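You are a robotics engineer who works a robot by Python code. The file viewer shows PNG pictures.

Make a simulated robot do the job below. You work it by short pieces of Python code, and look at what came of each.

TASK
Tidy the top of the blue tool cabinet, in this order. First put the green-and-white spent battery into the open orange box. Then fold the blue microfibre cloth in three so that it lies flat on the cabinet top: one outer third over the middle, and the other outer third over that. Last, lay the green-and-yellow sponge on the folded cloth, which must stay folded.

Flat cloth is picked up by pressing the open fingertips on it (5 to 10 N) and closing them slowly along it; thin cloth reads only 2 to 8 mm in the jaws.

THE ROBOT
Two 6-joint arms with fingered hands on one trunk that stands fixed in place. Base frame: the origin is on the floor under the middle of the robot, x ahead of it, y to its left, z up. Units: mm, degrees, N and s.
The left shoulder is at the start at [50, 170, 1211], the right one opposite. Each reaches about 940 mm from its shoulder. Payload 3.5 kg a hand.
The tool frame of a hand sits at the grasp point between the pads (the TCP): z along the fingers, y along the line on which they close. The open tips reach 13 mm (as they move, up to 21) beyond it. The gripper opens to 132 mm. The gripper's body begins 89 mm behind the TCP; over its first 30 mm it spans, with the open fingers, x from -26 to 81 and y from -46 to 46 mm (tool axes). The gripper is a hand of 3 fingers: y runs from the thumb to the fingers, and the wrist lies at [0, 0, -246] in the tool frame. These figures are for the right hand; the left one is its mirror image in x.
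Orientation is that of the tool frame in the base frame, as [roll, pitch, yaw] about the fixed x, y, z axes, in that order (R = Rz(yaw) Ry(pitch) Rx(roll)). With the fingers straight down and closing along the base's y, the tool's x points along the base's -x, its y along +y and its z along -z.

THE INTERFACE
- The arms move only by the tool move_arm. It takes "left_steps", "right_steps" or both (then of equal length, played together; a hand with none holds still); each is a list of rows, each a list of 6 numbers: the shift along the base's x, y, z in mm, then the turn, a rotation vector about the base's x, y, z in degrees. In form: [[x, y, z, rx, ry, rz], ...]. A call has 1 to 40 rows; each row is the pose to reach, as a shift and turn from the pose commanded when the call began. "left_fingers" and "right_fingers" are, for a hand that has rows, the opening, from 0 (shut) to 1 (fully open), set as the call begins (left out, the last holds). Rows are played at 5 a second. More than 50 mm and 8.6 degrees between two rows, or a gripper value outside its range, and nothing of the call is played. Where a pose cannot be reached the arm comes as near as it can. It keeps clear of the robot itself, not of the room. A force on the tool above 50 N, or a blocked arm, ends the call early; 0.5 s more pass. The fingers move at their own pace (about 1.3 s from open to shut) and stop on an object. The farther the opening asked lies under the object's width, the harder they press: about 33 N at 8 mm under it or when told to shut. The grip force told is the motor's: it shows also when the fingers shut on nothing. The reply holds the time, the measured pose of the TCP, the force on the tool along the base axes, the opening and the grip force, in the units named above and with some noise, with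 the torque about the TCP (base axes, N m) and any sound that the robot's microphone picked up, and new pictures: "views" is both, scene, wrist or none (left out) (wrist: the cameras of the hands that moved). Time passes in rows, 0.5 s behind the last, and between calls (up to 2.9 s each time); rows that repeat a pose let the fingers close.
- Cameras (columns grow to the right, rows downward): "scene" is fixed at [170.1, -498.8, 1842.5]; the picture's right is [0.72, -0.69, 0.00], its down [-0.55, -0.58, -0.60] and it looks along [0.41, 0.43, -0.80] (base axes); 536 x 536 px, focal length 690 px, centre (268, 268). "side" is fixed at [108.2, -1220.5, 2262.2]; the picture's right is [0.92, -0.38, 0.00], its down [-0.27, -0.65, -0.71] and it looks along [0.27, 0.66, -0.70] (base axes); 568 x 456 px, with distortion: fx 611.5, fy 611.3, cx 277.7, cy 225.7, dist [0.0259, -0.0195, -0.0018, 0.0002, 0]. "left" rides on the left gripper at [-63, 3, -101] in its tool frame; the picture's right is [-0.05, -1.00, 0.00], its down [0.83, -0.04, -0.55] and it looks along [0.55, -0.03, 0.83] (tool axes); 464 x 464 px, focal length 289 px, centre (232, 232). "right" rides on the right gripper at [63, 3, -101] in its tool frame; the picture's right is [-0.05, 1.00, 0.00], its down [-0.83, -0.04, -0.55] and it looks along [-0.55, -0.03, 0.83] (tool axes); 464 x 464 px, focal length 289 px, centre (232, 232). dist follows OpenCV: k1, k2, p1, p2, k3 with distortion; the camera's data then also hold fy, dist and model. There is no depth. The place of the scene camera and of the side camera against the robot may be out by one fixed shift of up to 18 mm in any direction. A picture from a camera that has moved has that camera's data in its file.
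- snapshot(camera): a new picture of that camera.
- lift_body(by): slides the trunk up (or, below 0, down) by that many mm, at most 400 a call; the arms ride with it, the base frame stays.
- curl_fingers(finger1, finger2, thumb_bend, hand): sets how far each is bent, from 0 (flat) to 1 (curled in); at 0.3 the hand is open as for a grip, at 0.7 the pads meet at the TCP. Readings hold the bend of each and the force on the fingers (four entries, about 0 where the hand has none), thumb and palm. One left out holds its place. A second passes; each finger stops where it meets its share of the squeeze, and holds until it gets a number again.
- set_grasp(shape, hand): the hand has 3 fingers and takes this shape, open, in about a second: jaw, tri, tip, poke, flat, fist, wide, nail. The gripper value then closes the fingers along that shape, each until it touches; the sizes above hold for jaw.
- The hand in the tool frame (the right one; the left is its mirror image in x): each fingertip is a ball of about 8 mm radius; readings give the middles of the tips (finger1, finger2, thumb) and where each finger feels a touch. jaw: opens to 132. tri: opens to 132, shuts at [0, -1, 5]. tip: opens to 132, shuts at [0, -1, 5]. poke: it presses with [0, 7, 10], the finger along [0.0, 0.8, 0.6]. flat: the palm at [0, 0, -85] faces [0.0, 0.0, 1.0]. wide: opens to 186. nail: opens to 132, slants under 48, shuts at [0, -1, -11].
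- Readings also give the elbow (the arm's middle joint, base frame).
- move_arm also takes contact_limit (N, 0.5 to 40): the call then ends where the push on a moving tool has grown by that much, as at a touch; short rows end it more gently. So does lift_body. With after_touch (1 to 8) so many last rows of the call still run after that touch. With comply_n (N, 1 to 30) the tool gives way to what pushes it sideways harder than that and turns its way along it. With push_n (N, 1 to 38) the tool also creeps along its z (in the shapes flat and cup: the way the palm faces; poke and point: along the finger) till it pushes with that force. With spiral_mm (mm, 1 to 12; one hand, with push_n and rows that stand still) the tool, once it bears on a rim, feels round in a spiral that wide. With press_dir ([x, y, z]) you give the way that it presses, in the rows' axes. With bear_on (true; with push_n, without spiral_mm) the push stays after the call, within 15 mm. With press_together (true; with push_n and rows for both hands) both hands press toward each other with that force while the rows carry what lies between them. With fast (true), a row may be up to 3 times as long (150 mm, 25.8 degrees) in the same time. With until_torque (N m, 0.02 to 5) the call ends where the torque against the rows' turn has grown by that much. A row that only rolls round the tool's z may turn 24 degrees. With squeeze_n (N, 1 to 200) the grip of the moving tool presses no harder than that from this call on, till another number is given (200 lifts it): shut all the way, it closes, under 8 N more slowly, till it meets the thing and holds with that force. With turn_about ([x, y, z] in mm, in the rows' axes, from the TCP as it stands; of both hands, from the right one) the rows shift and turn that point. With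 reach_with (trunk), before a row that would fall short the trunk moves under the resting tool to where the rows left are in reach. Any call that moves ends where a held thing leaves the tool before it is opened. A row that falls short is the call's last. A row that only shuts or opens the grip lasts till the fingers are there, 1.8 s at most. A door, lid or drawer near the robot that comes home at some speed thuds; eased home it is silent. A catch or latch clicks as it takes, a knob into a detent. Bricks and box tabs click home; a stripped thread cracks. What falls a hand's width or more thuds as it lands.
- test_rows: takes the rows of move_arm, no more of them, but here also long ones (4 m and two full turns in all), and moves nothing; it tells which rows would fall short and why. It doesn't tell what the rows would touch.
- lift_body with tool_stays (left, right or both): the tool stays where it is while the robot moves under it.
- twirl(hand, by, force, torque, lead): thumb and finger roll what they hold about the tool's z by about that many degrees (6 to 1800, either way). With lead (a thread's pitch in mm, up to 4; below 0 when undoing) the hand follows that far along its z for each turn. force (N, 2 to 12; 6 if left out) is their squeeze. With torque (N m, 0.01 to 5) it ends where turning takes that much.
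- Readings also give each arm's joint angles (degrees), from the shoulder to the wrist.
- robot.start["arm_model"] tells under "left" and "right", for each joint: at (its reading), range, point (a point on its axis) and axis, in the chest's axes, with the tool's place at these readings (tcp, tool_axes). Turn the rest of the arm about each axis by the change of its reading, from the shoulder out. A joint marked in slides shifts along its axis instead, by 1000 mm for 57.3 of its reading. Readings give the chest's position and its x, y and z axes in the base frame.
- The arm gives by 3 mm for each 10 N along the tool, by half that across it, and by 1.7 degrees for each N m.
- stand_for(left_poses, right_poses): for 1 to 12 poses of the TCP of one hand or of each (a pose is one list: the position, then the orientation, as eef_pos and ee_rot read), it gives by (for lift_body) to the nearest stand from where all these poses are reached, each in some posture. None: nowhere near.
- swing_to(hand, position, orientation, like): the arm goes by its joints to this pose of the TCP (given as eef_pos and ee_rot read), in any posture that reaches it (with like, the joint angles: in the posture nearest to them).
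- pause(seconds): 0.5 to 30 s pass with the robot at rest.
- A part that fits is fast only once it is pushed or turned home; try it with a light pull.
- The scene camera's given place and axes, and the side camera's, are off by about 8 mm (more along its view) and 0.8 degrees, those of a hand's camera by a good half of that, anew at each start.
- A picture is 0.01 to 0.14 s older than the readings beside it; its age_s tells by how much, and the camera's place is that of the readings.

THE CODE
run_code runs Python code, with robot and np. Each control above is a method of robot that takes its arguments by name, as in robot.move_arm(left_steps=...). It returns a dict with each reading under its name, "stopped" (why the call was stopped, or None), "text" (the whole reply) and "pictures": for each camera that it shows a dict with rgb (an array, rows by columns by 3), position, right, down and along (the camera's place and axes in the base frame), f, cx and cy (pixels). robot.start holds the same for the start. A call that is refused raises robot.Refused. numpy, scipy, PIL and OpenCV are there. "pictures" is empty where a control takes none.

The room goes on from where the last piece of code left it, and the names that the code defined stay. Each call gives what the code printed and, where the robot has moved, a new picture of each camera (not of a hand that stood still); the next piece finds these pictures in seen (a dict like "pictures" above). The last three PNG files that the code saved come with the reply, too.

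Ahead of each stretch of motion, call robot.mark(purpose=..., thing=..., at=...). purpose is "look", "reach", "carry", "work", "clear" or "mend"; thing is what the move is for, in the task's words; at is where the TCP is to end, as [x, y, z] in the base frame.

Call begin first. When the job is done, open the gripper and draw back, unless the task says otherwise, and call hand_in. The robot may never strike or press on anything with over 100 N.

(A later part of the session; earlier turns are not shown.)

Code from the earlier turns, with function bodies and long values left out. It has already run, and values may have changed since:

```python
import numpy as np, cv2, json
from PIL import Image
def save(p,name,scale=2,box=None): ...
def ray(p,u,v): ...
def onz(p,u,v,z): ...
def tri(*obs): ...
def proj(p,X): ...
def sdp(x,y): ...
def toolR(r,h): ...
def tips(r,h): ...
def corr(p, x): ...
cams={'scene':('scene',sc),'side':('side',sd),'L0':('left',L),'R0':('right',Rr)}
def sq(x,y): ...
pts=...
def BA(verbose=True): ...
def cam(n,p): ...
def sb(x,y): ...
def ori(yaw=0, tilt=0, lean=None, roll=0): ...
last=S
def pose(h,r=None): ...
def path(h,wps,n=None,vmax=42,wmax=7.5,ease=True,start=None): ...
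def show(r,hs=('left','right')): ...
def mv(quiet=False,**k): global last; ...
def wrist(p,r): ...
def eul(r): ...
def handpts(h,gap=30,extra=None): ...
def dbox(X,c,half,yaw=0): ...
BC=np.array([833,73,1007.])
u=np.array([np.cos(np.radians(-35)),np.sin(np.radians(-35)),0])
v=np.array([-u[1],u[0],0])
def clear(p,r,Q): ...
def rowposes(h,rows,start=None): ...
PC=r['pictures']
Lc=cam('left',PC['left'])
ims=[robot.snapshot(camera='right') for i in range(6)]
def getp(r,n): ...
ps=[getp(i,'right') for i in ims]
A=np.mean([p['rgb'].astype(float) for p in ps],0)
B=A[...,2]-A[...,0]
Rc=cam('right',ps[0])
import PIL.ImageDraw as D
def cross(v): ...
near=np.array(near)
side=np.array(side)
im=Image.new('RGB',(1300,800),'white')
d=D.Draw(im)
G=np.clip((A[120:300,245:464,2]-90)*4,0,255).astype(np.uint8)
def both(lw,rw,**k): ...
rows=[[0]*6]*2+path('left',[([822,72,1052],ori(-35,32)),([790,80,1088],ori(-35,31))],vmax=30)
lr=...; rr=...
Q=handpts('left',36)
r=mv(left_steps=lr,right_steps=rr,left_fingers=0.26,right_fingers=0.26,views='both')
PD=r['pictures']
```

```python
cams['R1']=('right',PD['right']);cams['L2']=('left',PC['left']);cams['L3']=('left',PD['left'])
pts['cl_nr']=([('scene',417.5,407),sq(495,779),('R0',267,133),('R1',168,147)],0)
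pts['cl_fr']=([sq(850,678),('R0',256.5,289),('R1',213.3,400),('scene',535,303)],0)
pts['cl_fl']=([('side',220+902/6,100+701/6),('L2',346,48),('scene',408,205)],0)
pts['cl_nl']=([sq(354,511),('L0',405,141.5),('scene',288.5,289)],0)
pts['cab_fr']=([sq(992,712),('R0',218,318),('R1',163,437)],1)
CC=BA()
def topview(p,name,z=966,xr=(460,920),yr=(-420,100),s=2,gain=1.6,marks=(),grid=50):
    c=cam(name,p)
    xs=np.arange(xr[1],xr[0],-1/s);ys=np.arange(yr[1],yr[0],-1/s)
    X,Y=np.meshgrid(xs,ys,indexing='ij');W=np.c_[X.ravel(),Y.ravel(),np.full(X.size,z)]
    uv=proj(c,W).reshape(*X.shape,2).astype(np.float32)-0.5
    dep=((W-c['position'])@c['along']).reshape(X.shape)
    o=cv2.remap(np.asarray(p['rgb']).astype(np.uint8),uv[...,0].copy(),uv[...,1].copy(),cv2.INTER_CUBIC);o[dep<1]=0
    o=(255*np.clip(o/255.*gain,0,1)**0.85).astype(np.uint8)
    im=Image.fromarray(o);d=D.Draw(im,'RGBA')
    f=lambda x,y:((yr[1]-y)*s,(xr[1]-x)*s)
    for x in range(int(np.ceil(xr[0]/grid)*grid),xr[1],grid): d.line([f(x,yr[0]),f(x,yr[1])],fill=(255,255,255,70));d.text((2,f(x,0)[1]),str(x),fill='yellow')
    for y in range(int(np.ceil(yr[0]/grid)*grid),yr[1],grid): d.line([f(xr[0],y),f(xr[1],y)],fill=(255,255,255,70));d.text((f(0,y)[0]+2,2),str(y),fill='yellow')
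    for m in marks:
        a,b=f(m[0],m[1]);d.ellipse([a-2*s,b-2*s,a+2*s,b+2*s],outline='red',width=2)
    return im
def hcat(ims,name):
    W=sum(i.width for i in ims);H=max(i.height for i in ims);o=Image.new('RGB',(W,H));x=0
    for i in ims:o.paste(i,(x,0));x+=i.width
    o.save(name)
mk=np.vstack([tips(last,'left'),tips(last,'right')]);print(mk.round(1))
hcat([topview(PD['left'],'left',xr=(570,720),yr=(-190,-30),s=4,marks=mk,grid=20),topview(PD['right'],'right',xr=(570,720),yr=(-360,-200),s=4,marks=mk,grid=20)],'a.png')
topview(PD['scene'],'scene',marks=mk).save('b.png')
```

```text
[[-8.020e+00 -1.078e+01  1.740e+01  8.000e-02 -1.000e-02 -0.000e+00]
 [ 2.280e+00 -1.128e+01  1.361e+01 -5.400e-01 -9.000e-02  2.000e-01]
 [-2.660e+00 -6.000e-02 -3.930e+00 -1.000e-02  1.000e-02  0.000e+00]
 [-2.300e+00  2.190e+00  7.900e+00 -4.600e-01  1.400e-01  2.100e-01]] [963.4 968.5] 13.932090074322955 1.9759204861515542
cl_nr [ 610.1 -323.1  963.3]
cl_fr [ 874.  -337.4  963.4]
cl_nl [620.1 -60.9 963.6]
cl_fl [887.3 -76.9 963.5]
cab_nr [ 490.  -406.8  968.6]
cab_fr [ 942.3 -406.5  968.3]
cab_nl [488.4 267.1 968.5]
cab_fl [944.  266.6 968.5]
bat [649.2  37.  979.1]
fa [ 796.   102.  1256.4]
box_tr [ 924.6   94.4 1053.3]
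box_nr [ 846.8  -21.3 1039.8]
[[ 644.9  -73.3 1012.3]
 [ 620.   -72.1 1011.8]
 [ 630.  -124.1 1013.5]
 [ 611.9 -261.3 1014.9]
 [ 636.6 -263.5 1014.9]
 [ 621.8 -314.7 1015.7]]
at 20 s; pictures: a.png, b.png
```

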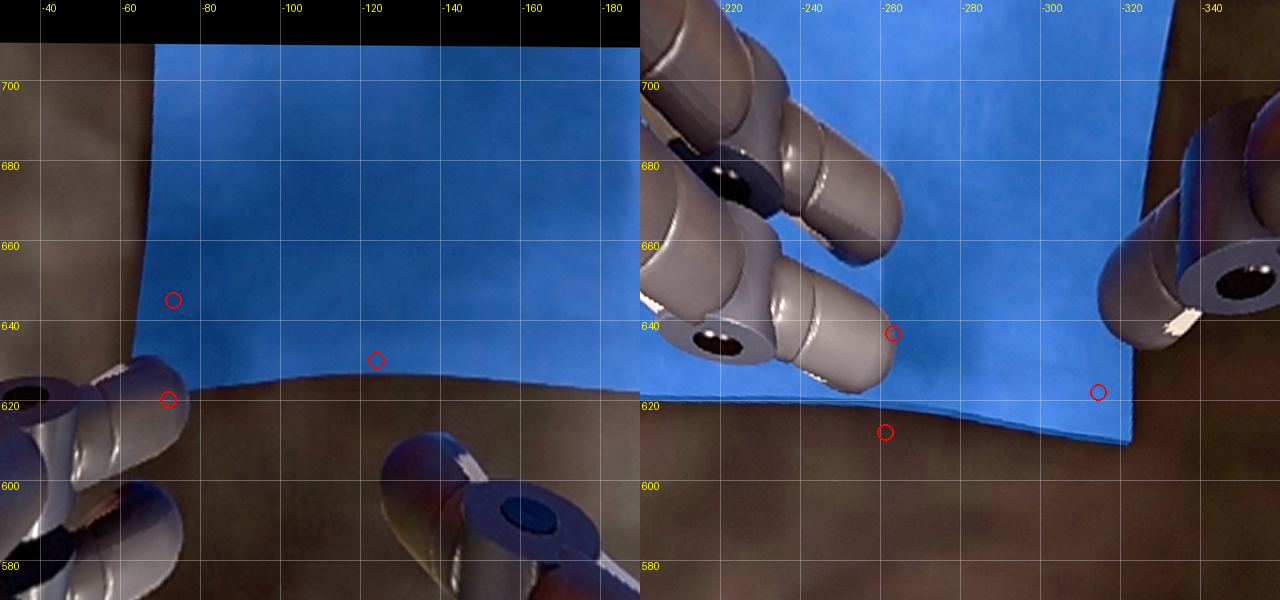

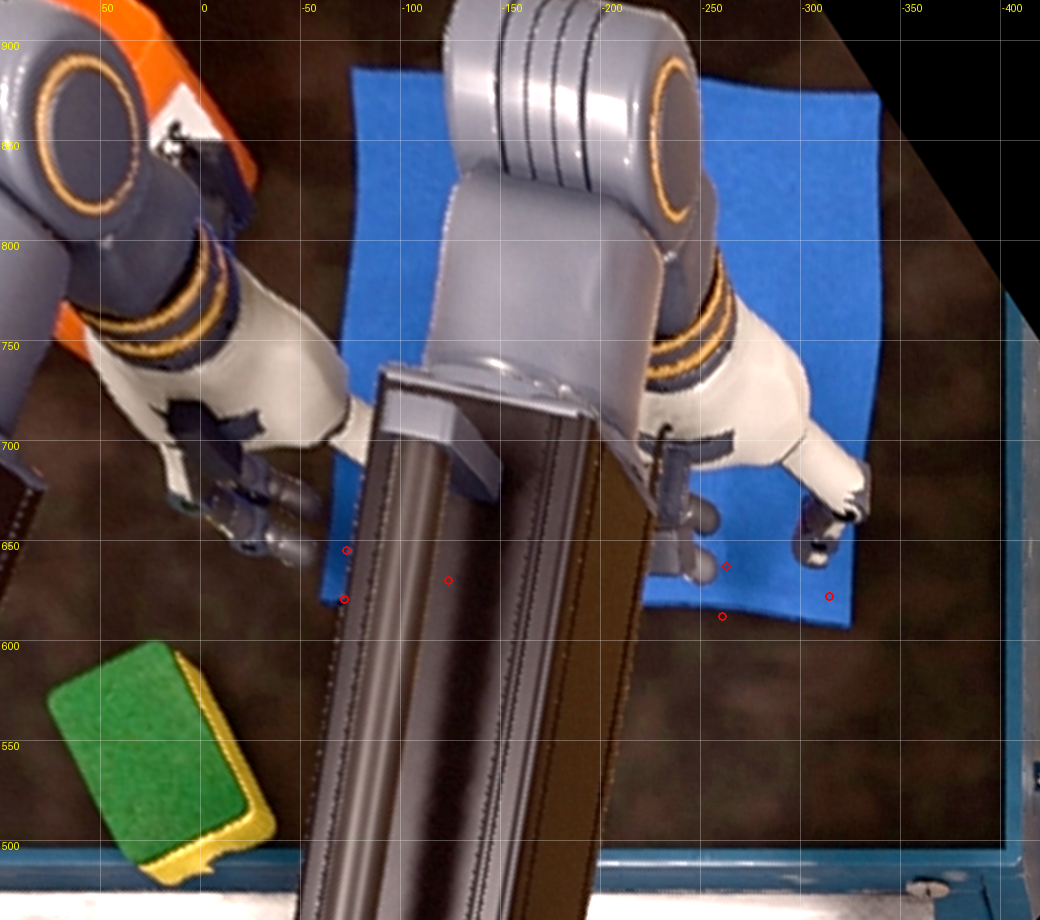

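```python
lr,rr=both([([636,-100,985],ori(0))],[([626,-286,985],ori(-6))],vmax=14)
r=mv(left_steps=lr,right_steps=rr)
r=mv(left_steps=[[0]*6]*7,right_steps=[[0]*6]*7,push_n=7,views='wrist')
print(r['text'])
PE=r['pictures'];save(PE['left'],'b.png',2);save(PE['right'],'c.png',2)
```

```text
t 20.6 stopped: None
left {'eef_pos': [635.9, -99.7, 987.2], 'ee_rot': [179.9, 0.0, -179.8], 'contact_force': [0.6, -0.5, -0.1], 'wrist_torque': [-0.03, -0.01, -0.01], 'finger_gap': 33.3, 'finger_force': 0.1, 'bend': [0.59, 0.6, 0.6], 'finger forces': [0.1, 0.1, 0.0, 0.1, 0.0, 0.0], 'fingertips': [[-12.1, 25.4, 5.0], [12.8, 25.2, 5.7], [-0.1, -26.1, 3.9]], 'joint angles': [-24.8, 92.2, 0.0, 12.8, -0.2, -92.2, 115.0]}
right {'eef_pos': [624.6, -285.4, 985.8], 'ee_rot': [-179.8, -0.1, 174.1], 'contact_force': [0.8, 0.1, 0.2], 'wrist_torque': [-0.01, 0.0, 0.01], 'finger_gap': 34.4, 'finger_force': 0.0, 'bend': [0.6, 0.6, 0.6], 'finger forces': [0.0, 0.0, 0.0, 0.0, 0.1, 0.0], 'fingertips': [[12.6, 25.8, 4.9], [-12.2, 25.0, 4.8], [-0.2, -26.9, 4.0]], 'joint angles': [11.3, 92.2, 0.0, 9.6, -0.1, -92.3, -95.4]}
t 22.5 stopped: None
left {'eef_pos': [634.9, -98.9, 975.4], 'ee_rot': [179.8, 0.2, -179.7], 'contact_force': [0.1, -0.3, 5.0], 'wrist_torque': [-0.01, 0.01, 0.0], 'finger_gap': 35.5, 'finger_force': 0.1, 'bend': [0.6, 0.6, 0.59], 'finger forces': [0.0, 0.1, 0.1, 0.0, 0.1, 0.0], 'fingertips': [[-12.1, 25.4, 5.0], [11.6, 24.9, 5.5], [-0.1, -26.1, 3.9]], 'joint angles': [-24.8, 91.1, 0.0, 12.8, -0.2, -91.0, 115.0]}
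right {'eef_pos': [625.4, -284.8, 976.6], 'ee_rot': [-179.9, 0.1, 174.1], 'contact_force': [0.5, 0.4, 6.5], 'wrist_torque': [-0.03, -0.04, 0.0], 'finger_gap': 34.6, 'finger_force': 0.1, 'bend': [0.6, 0.6, 0.6], 'finger forces': [0.1, 0.0, 0.0, 0.1, 0.0, 0.0], 'fingertips': [[12.6, 25.8, 4.9], [-12.2, 25.0, 4.8], [-0.2, -26.9, 4.0]], 'joint angles': [11.2, 91.2, 0.0, 9.5, -0.2, -91.1, -95.4]}
clock: 22.5
left_eef_pos: [634.9, -98.9, 975.4]
left_ee_rot: [179.8, 0.2, -179.7]
left_contact_force: [0.1, -0.3, 5.0]
left_mean force: [0.12, 0.1, 2.63]
left_wrist_torque: [-0.01, 0.01, 0.0]
left_finger_gap: 35.5
left_finger_force: 0.1
left_shape: jaw
left_bend: [0.6, 0.6, 0.59]
left_finger forces: [0.0, 0.1, 0.1, 0.0, 0.1, 0.0]
left_fingertips: [[-12.1, 25.4, 5.0], [11.6, 24.9, 5.5], [-0.1, -26.1, 3.9]]
left_joint angles: [-24.8, 91.1, 0.0, 12.8, -0.2, -91.0, 115.0]
left_elbow: [545.3, -58.9, 1220.7]
right_eef_pos: [625.4, -284.8, 976.6]
right_ee_rot: [-179.9, 0.1, 174.1]
right_contact_force: [0.5, 0.4, 6.5]
right_mean force: [0.2, -0.15, 3.6]
right_wrist_torque: [-0.03, -0.04, 0.0]
right_finger_gap: 34.6
right_finger_force: 0.1
right_shape: jaw
right_bend: [0.6, 0.6, 0.6]
right_finger forces: [0.1, 0.0, 0.0, 0.1, 0.0, 0.0]
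right_fingertips: [[12.6, 25.8, 4.9], [-12.2, 25.0, 4.8], [-0.2, -26.9, 4.0]]
right_joint angles: [11.2, 91.2, 0.0, 9.5, -0.2, -91.1, -95.4]
right_elbow: [527.2, -263.8, 1220.7]
left joints allow a turn about the tool's z of: [280.0, -50.0]
right joints allow a turn about the tool's z of: [260.0, -70.0]
trunk travel left (down, up): [-696.0, 14.0]
chest position: [0.7, -0.4, 1209.2]
chest axes: [[1.0, 0.0, -0.0004], [0.0, 1.0, 0.0003], [0.0004, -0.0003, 1.0]]
at 22 s; pictures: scene, right, left, side, b.png, c.png
```

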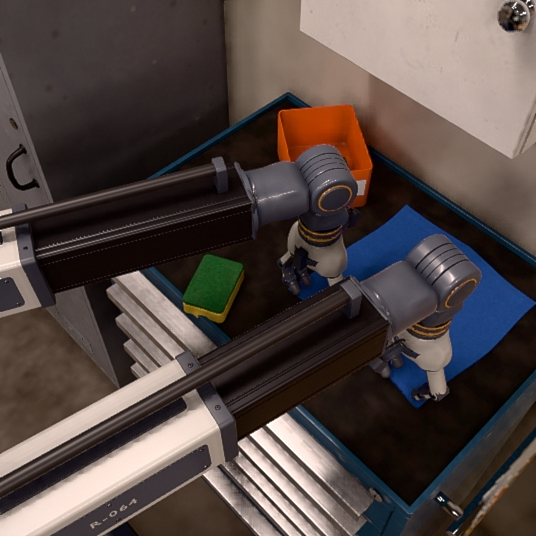

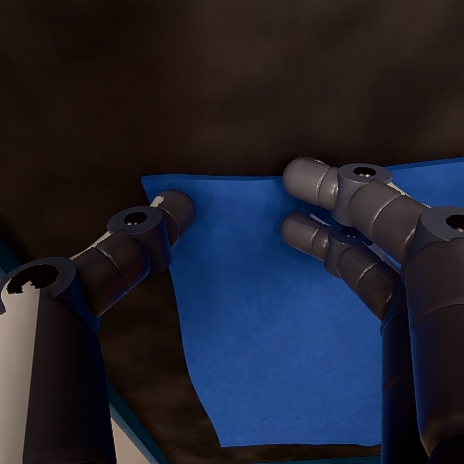

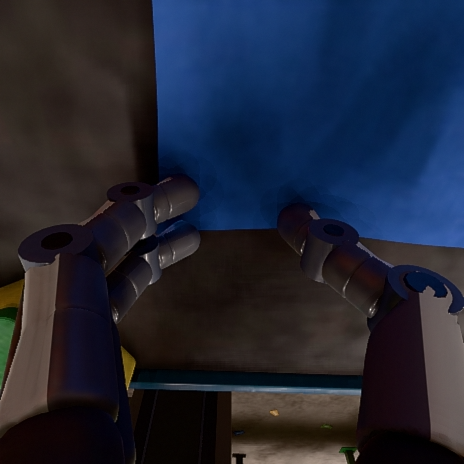

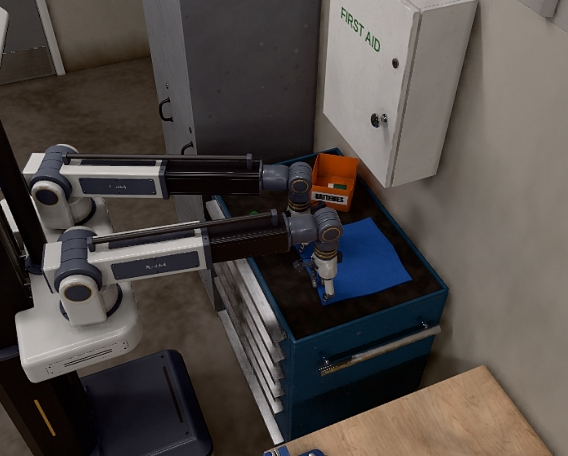

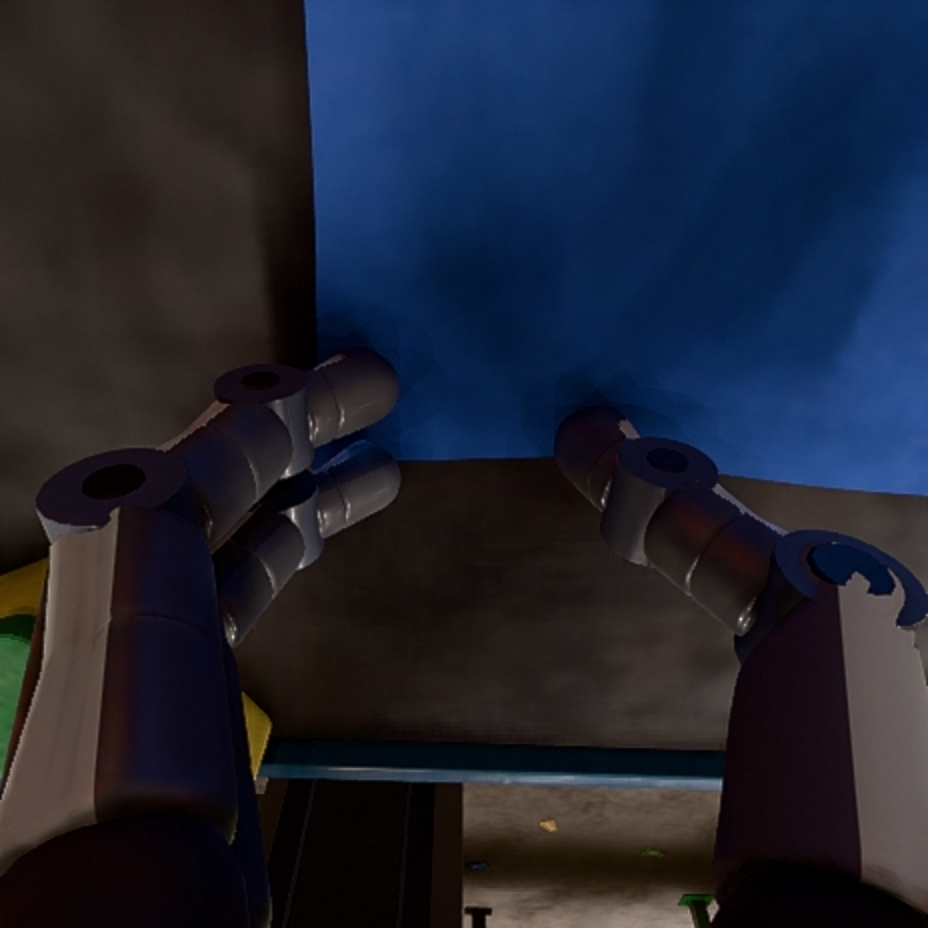

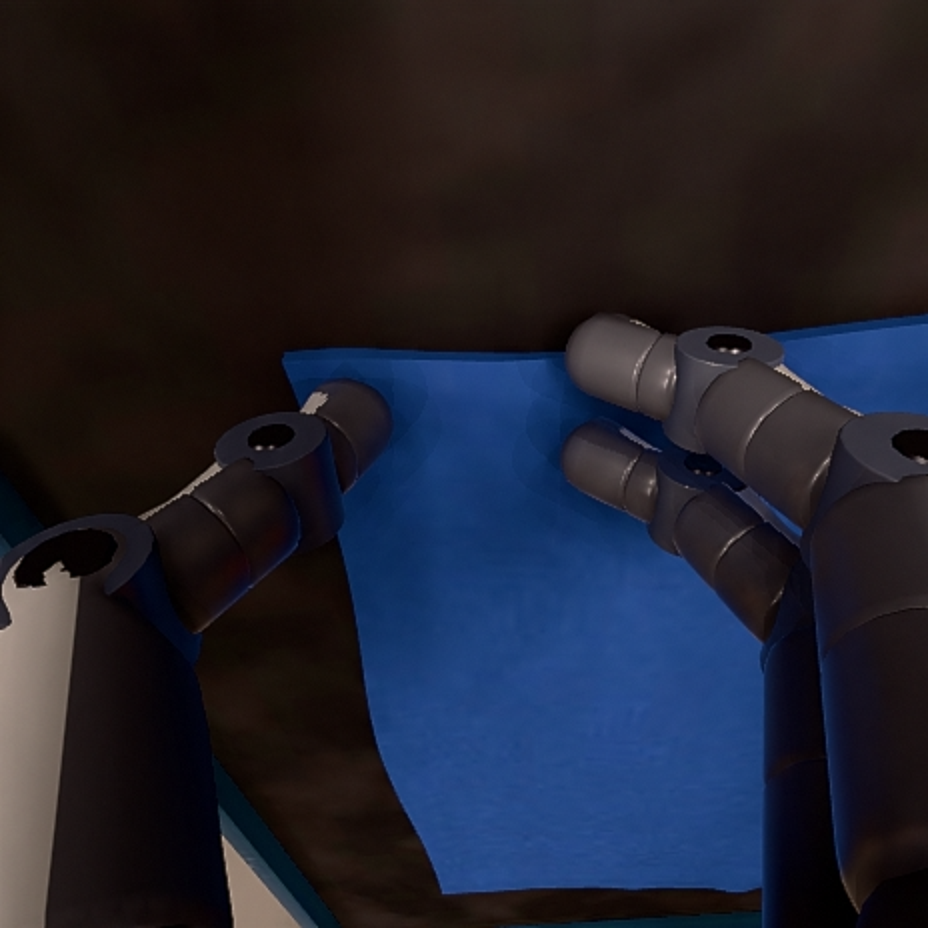

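```python
def pinch(steps=((0.2,6),(0.13,4.5),(0.06,4),(0.0,2)),push=7):
    for f,s in steps:
        r=mv(True,left_steps=[[0,-s,0,0,0,0]]*2,right_steps=[[0,s,0,0,0,0]]*2,left_fingers=f,right_fingers=f,push_n=push)
        print(r['stopped'],[(r[h+'_eef_pos'],r[h+'_contact_force'],r[h+'_finger_gap'],r[h+'_finger_force'],r[h+'_finger forces']) for h in('left','right')])
    return r
r=pinch()
def snap(names=('left','right','scene','side')): return {n:robot.snapshot(camera=n)['pictures'][n] for n in names}
PF=snap(('left','right'));save(PF['left'],'b.png',2);save(PF['right'],'c.png',2)
show(r)
```

```text
None [([635.3, -106.1, 973.2], [0.9, -2.1, 1.8], 17.2, 6.2, [0.0, 0.0, 0.1, 0.0, 0.0, 0.1]), ([626.1, -278.0, 973.5], [0.4, 1.7, 2.3], 15.8, 6.2, [0.0, 0.0, 0.0, 0.0, 0.0, 0.0])]
None [([636.1, -109.3, 975.1], [0.8, -0.1, 7.9], 17.0, 0.0, [0.0, 0.0, 0.0, 0.0, 0.0, 0.1]), ([624.0, -274.8, 975.6], [1.3, -0.3, 7.7], 16.9, 0.0, [0.0, 0.0, 0.0, 0.1, 0.0, 0.0])]
None [([635.5, -114.4, 973.2], [0.4, 1.5, 4.0], 10.1, 20.0, [0.0, 0.1, 0.1, 0.0, 0.0, 0.1]), ([625.8, -271.4, 973.3], [-0.4, 0.4, 2.8], 11.7, 22.3, [0.0, 0.0, 0.1, 0.0, 0.0, 0.1])]
None [([634.3, -115.0, 973.1], [-1.1, 0.9, 5.4], 6.9, 32.9, [0.1, 0.0, 0.0, 0.0, 0.0, 0.1]), ([623.9, -269.8, 972.6], [0.2, -0.9, 4.8], 7.8, 32.8, [0.1, 0.0, 0.0, 0.0, 0.1, 0.0])]
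t 26.4 stopped: None
left {'eef_pos': [634.3, -115.0, 973.1], 'ee_rot': [179.8, 0.2, -179.7], 'contact_force': [-1.1, 0.9, 5.4], 'wrist_torque': [0.06, -0.03, 0.04], 'finger_gap': 6.9, 'finger_force': 32.9, 'bend': [0.7, 0.72, 0.7], 'finger forces': [0.1, 0.0, 0.0, 0.0, 0.0, 0.1], 'fingertips': [[-12.8, 9.2, 3.6], [11.8, 3.9, 2.8], [0.1, -4.1, 0.2]], 'joint angles': [-26.1, 90.9, 0.0, 13.2, -0.3, -90.9, 116.3]}
right {'eef_pos': [623.9, -269.8, 972.6], 'ee_rot': [-179.9, 0.1, 174.1], 'contact_force': [0.2, -0.9, 4.8], 'wrist_torque': [-0.03, -0.05, -0.02], 'finger_gap': 7.8, 'finger_force': 32.8, 'bend': [0.73, 0.71, 0.69], 'finger forces': [0.1, 0.0, 0.0, 0.0, 0.1, 0.0], 'fingertips': [[11.9, 4.3, 2.0], [-12.4, 6.7, 2.5], [0.2, -5.0, 0.0]], 'joint angles': [9.7, 91.0, 0.0, 9.3, -0.1, -90.9, -93.8]}
at 26 s; pictures: scene, right, left, side, b.png, c.png
```

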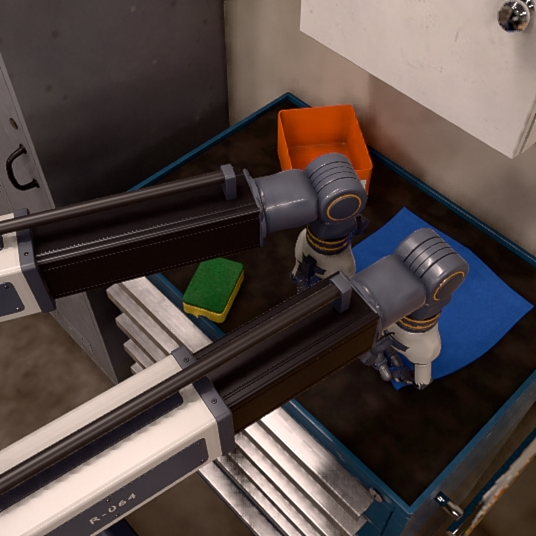

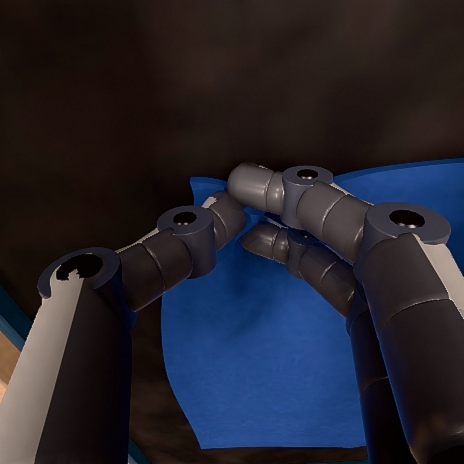

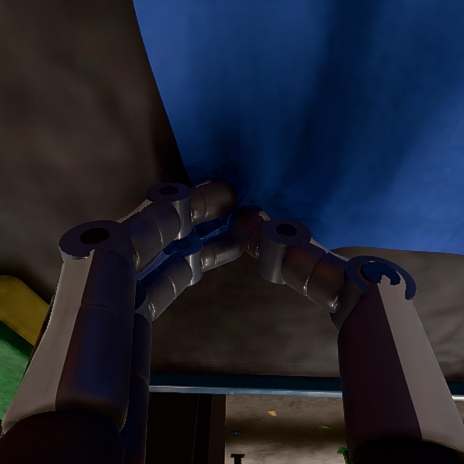

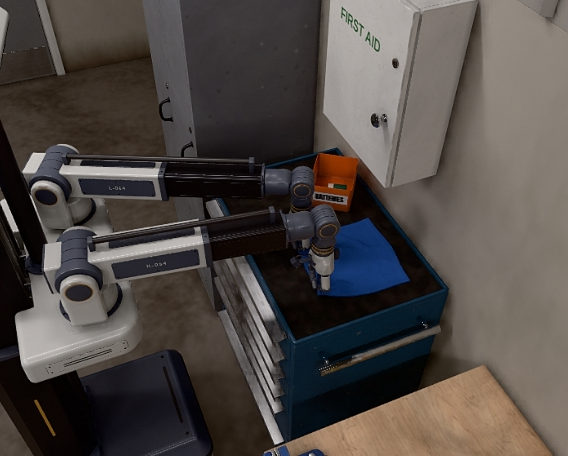

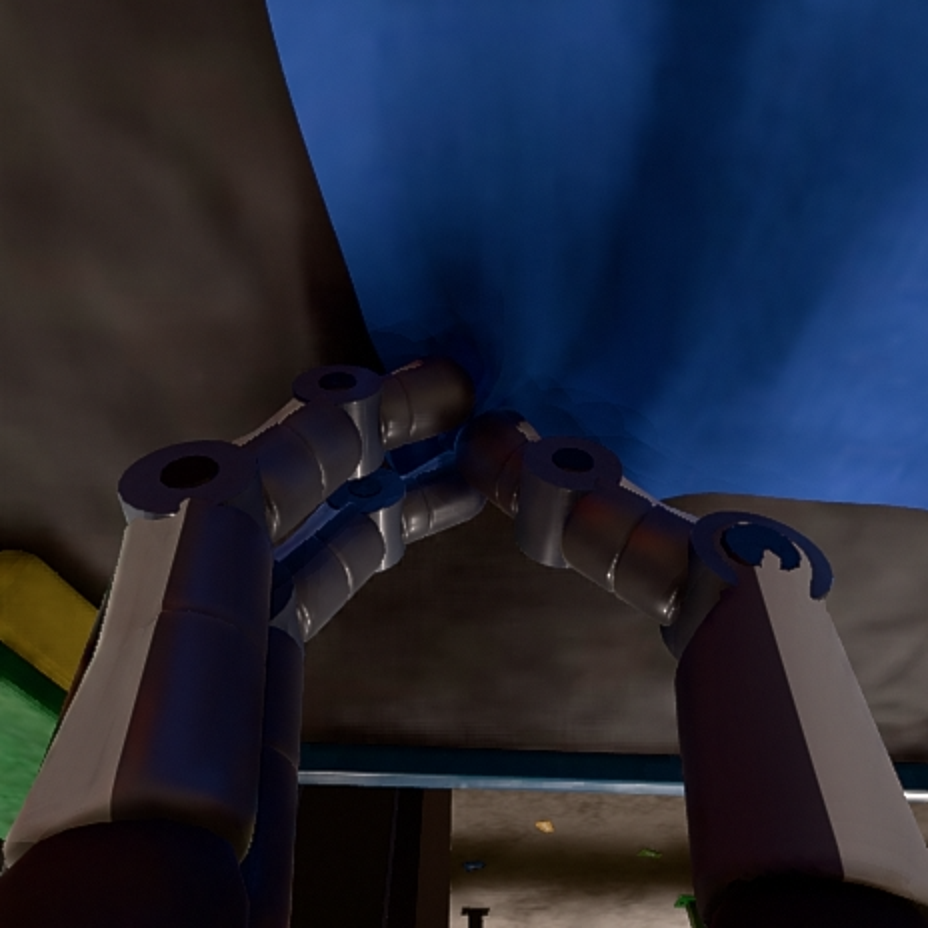

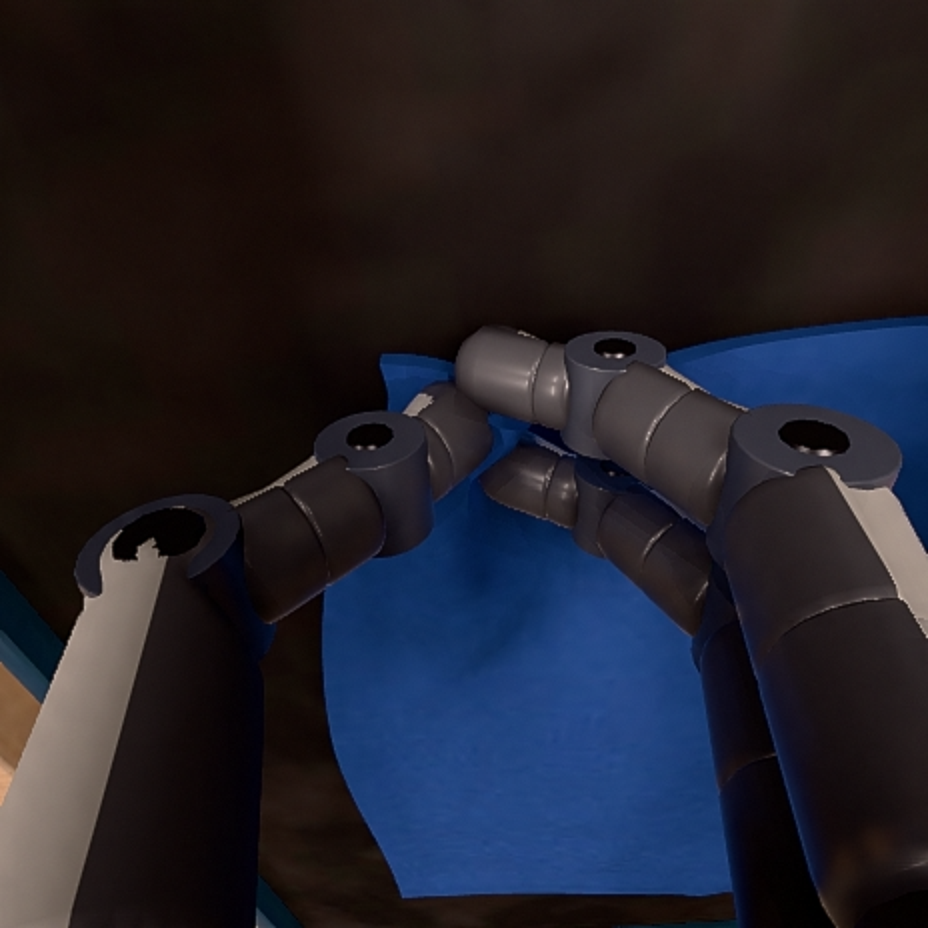

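```python
robot.mark(purpose='work',thing='blue microfibre cloth',at=[620,-115,1003])
rows=[[0,0,4,0,0,0],[-1,0,10,0,0,0],[-4,0,17,0,0,0],[-8,0,24,0,0,0],[-14,0,30,0,0,0]]
r=mv(left_steps=rows,right_steps=rows,views='both')
PG=r['pictures'];save(PG['left'],'b.png',2);save(PG['right'],'c.png',2);save(PG['side'],'a.png',7,(270,200,430,320))
```

```text
t 27.9 stopped: None
left {'eef_pos': [622.1, -115.5, 1000.8], 'ee_rot': [179.8, 0.0, -179.9], 'contact_force': [0.6, -0.2, 0.2], 'wrist_torque': [-0.01, -0.04, 0.02], 'finger_gap': 0.0, 'finger_force': 33.3, 'bend': [0.69, 0.78, 0.78], 'finger forces': [0.1, 0.0, 0.0, 0.0, 0.0, 0.1], 'fingertips': [[-12.2, 9.7, 4.6], [12.8, -7.7, -3.6], [0.3, 2.4, -2.5]], 'joint angles': [-26.6, 93.4, 0.0, 12.6, -0.2, -93.4, 116.8]}
right {'eef_pos': [610.0, -268.1, 1001.4], 'ee_rot': [-179.9, -0.1, 174.2], 'contact_force': [1.1, -0.2, -1.0], 'wrist_torque': [-0.01, 0.0, 0.0], 'finger_gap': 7.0, 'finger_force': 33.6, 'bend': [0.73, 0.71, 0.69], 'finger forces': [0.0, 0.0, 0.0, 0.0, 0.0, 0.0], 'fingertips': [[12.2, 2.6, 1.8], [-12.3, 7.6, 3.1], [0.2, -5.5, 0.8]], 'joint angles': [9.9, 93.8, 0.0, 8.6, -0.1, -93.8, -94.1]}
Traceback (most recent call last):
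  File "code18", line 5, in <module>
    PG=r['pictures'];save(PG['left'],'b.png',2);save(PG['right'],'c.png',2);save(PG['side'],'a.png',7,(270,200,430,320))
                                                                                 ~~^^^^^^^^
KeyError: 'side'
at 28 s; pictures: scene, right, left, side, b.png, c.png
```

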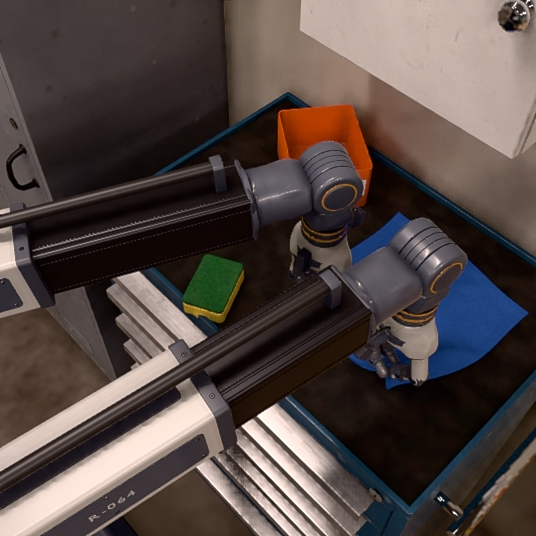

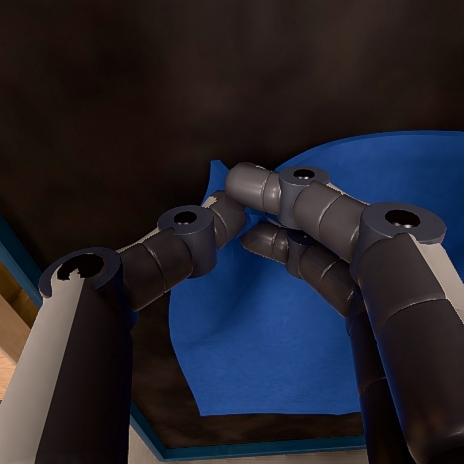

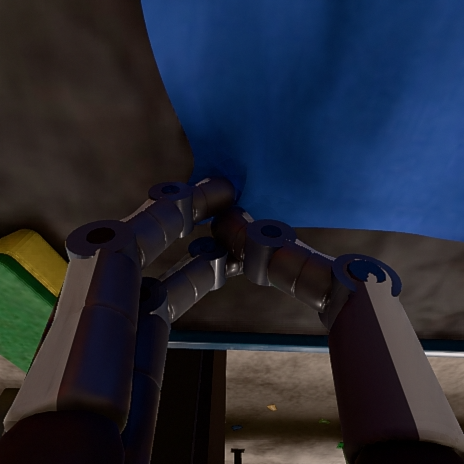

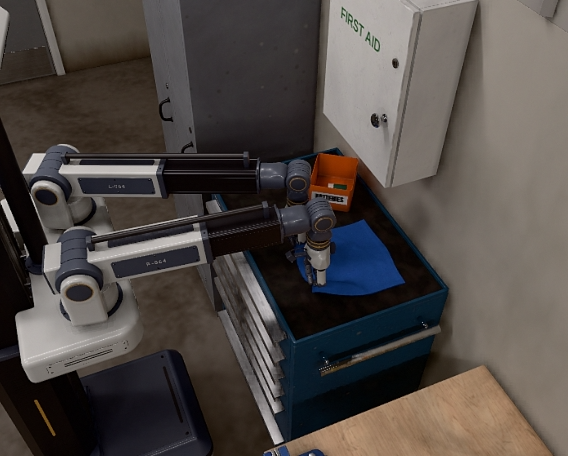

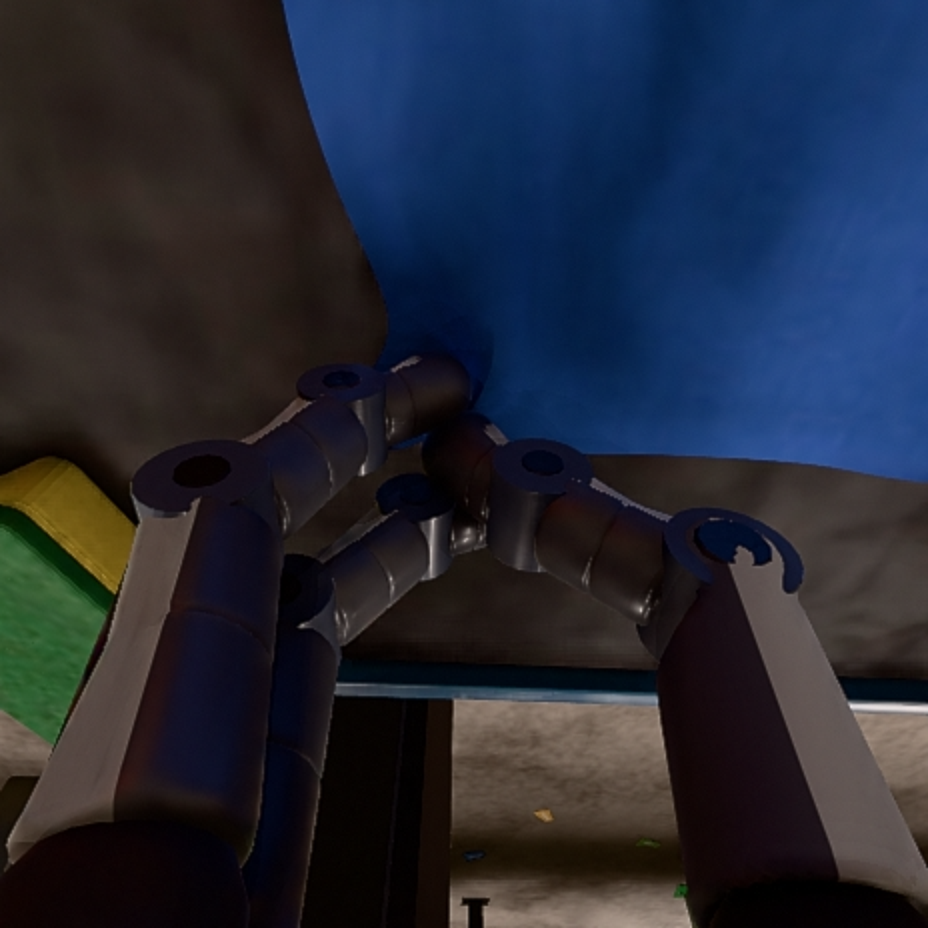

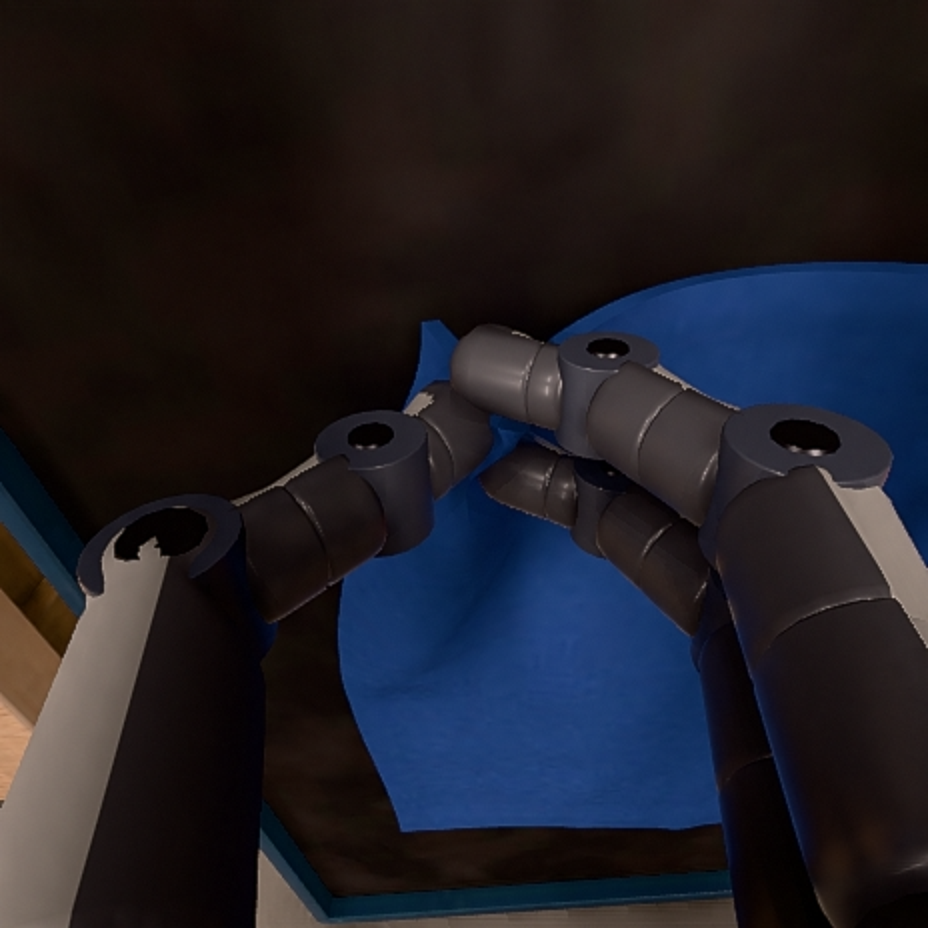

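```python
def avg(n,k=5):
    ps=[robot.snapshot(camera=n)['pictures'][n] for i in range(k)]
    p=dict(ps[-1]);p['rgb']=np.mean([q['rgb'].astype(float) for q in ps],0);return p
def bright(p,box=None,s=3,g=0.6):
    a=(255*(np.asarray(p['rgb'],float)/255)**g).clip(0,255).astype(np.uint8);im=Image.fromarray(a)
    if box: im=im.crop(box)
    return im.resize((int(im.width*s),int(im.height*s)),Image.BICUBIC)
PG={n:avg(n) for n in('left','right','scene','side')}
bright(PG['left'],(120,100,400,320),4.5,0.5).save('a.png')
bright(PG['side'],(270,200,430,320),8).save('b.png')
hcat([topview(PG['left'],'left',xr=(570,720),yr=(-190,-30),s=4,marks=tips(last,'left'),grid=20),topview(PG['side'],'side',xr=(570,900),yr=(-360,-30),s=2)],'c.png')
```

```text
at 28 s; pictures: a.png, b.png, c.png
```

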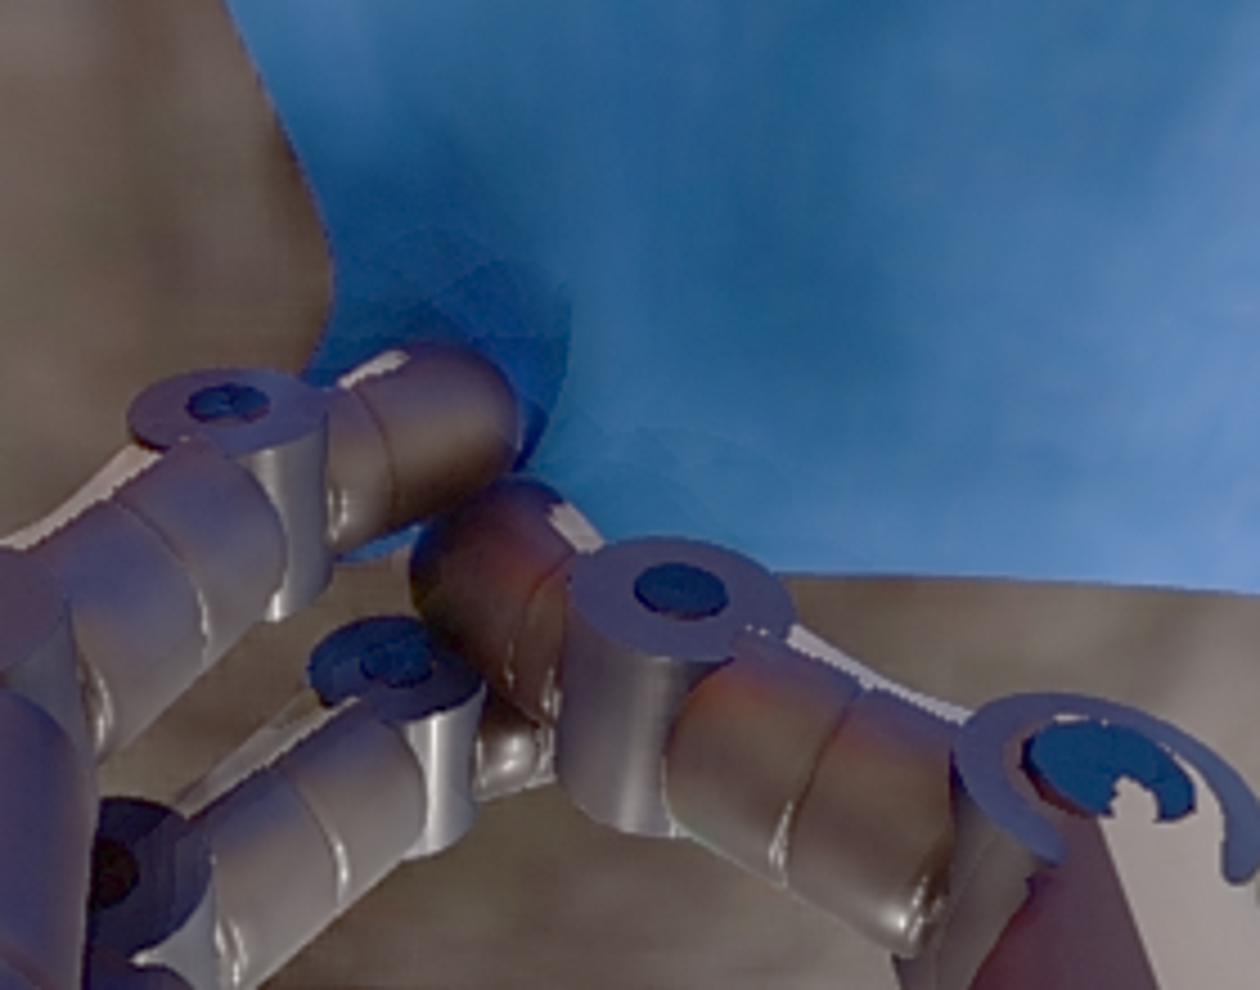

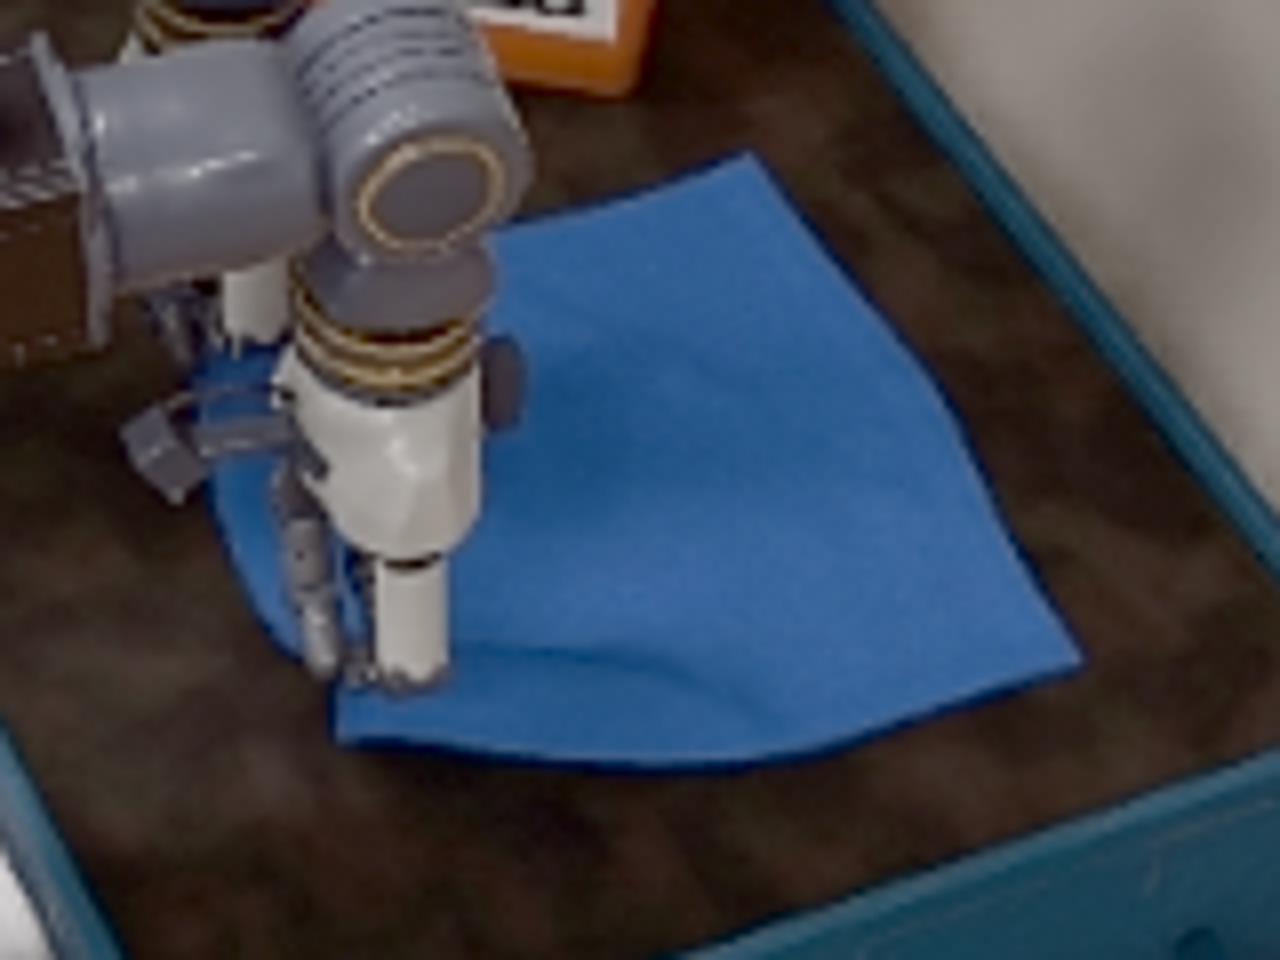

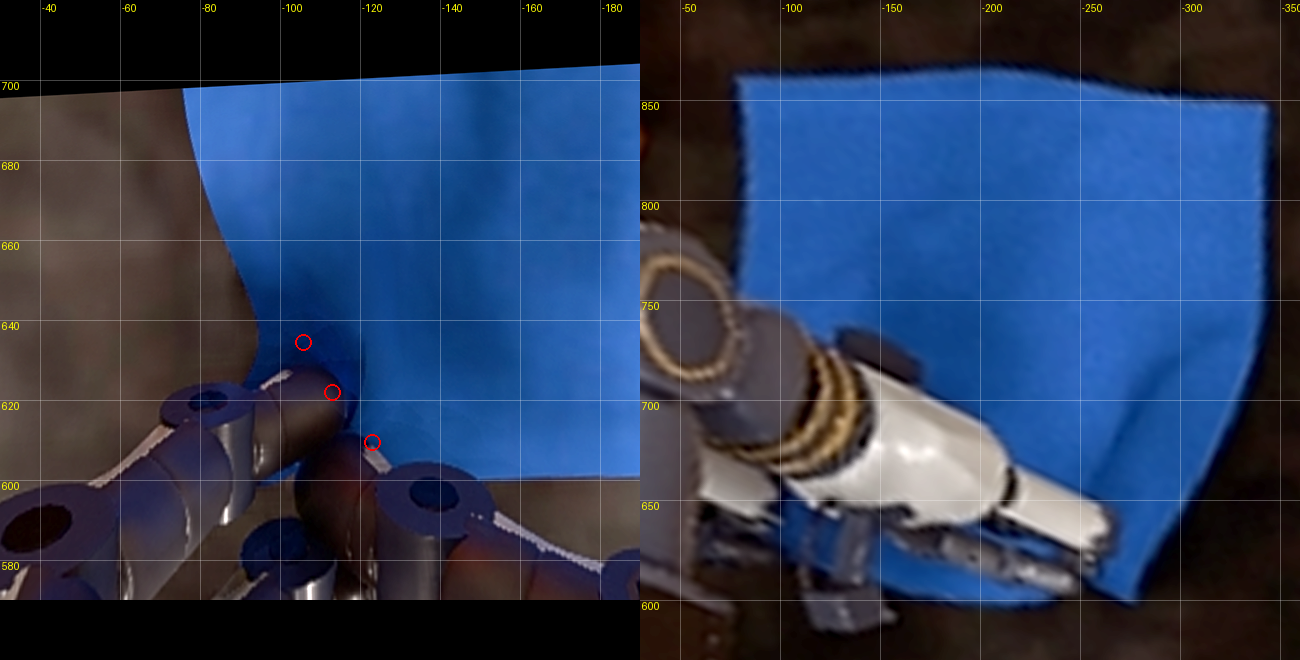

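```python
robot.mark(purpose='work',thing='blue microfibre cloth',at=[478,-113,1012])
lr,rr=both([([476,-112,1012],None)],[([474,-266,1012],None)],vmax=18)
print(len(lr),robot.test_rows(left_steps=lr,right_steps=rr)['text'])
r=mv(left_steps=lr,right_steps=rr)
PH={n:avg(n,3) for n in('left','right','scene','side')}
hcat([bright(PH['left'],s=1.6),bright(PH['right'],s=1.6)],'a.png')
bright(PH['side'],(230,190,410,330),7).save('b.png')
hcat([topview(PH['side'],'side',xr=(440,800),yr=(-370,-20),s=2),topview(PH['scene'],'scene',xr=(440,800),yr=(-370,-20),s=2)],'c.png')
```

```text
10 every row is in reach
left fingertips at the last pose, as now bent (base frame): [[487.0, -103.0, 1008.0], [463.0, -121.0, 1016.0], [475.0, -110.0, 1015.0]]
right fingertips at the last pose, as now bent (base frame): [[464.0, -263.0, 1009.0], [488.0, -261.0, 1008.0], [475.0, -272.0, 1010.0]]
t 30.5 stopped: None
left {'eef_pos': [474.3, -112.8, 1011.6], 'ee_rot': [180.0, -0.1, -179.8], 'contact_force': [0.1, -0.4, 0.4], 'wrist_torque': [0.02, -0.03, 0.01], 'finger_gap': 0.0, 'finger_force': 33.4, 'bend': [0.69, 0.78, 0.78], 'finger forces': [0.1, 0.0, 0.1, 0.0, 0.0, 0.1], 'fingertips': [[-12.2, 9.7, 4.6], [12.8, -7.7, -3.6], [0.3, 2.4, -2.5]], 'joint angles': [-33.6, 95.4, 0.0, 5.3, 0.2, -95.4, 123.8]}
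right {'eef_pos': [475.1, -266.7, 1011.3], 'ee_rot': [-180.0, 0.0, 174.1], 'contact_force': [0.6, -0.1, -1.3], 'wrist_torque': [0.0, -0.01, 0.01], 'finger_gap': 7.0, 'finger_force': 33.1, 'bend': [0.73, 0.71, 0.69], 'finger forces': [0.0, 0.0, 0.0, 0.1, 0.0, 0.0], 'fingertips': [[12.2, 2.6, 1.8], [-12.3, 7.6, 3.1], [0.2, -5.5, 0.8]], 'joint angles': [12.7, 96.4, 0.0, 1.0, -0.1, -96.3, -96.8]}
at 31 s; pictures: scene, right, left, side, a.png, b.png, c.png
```

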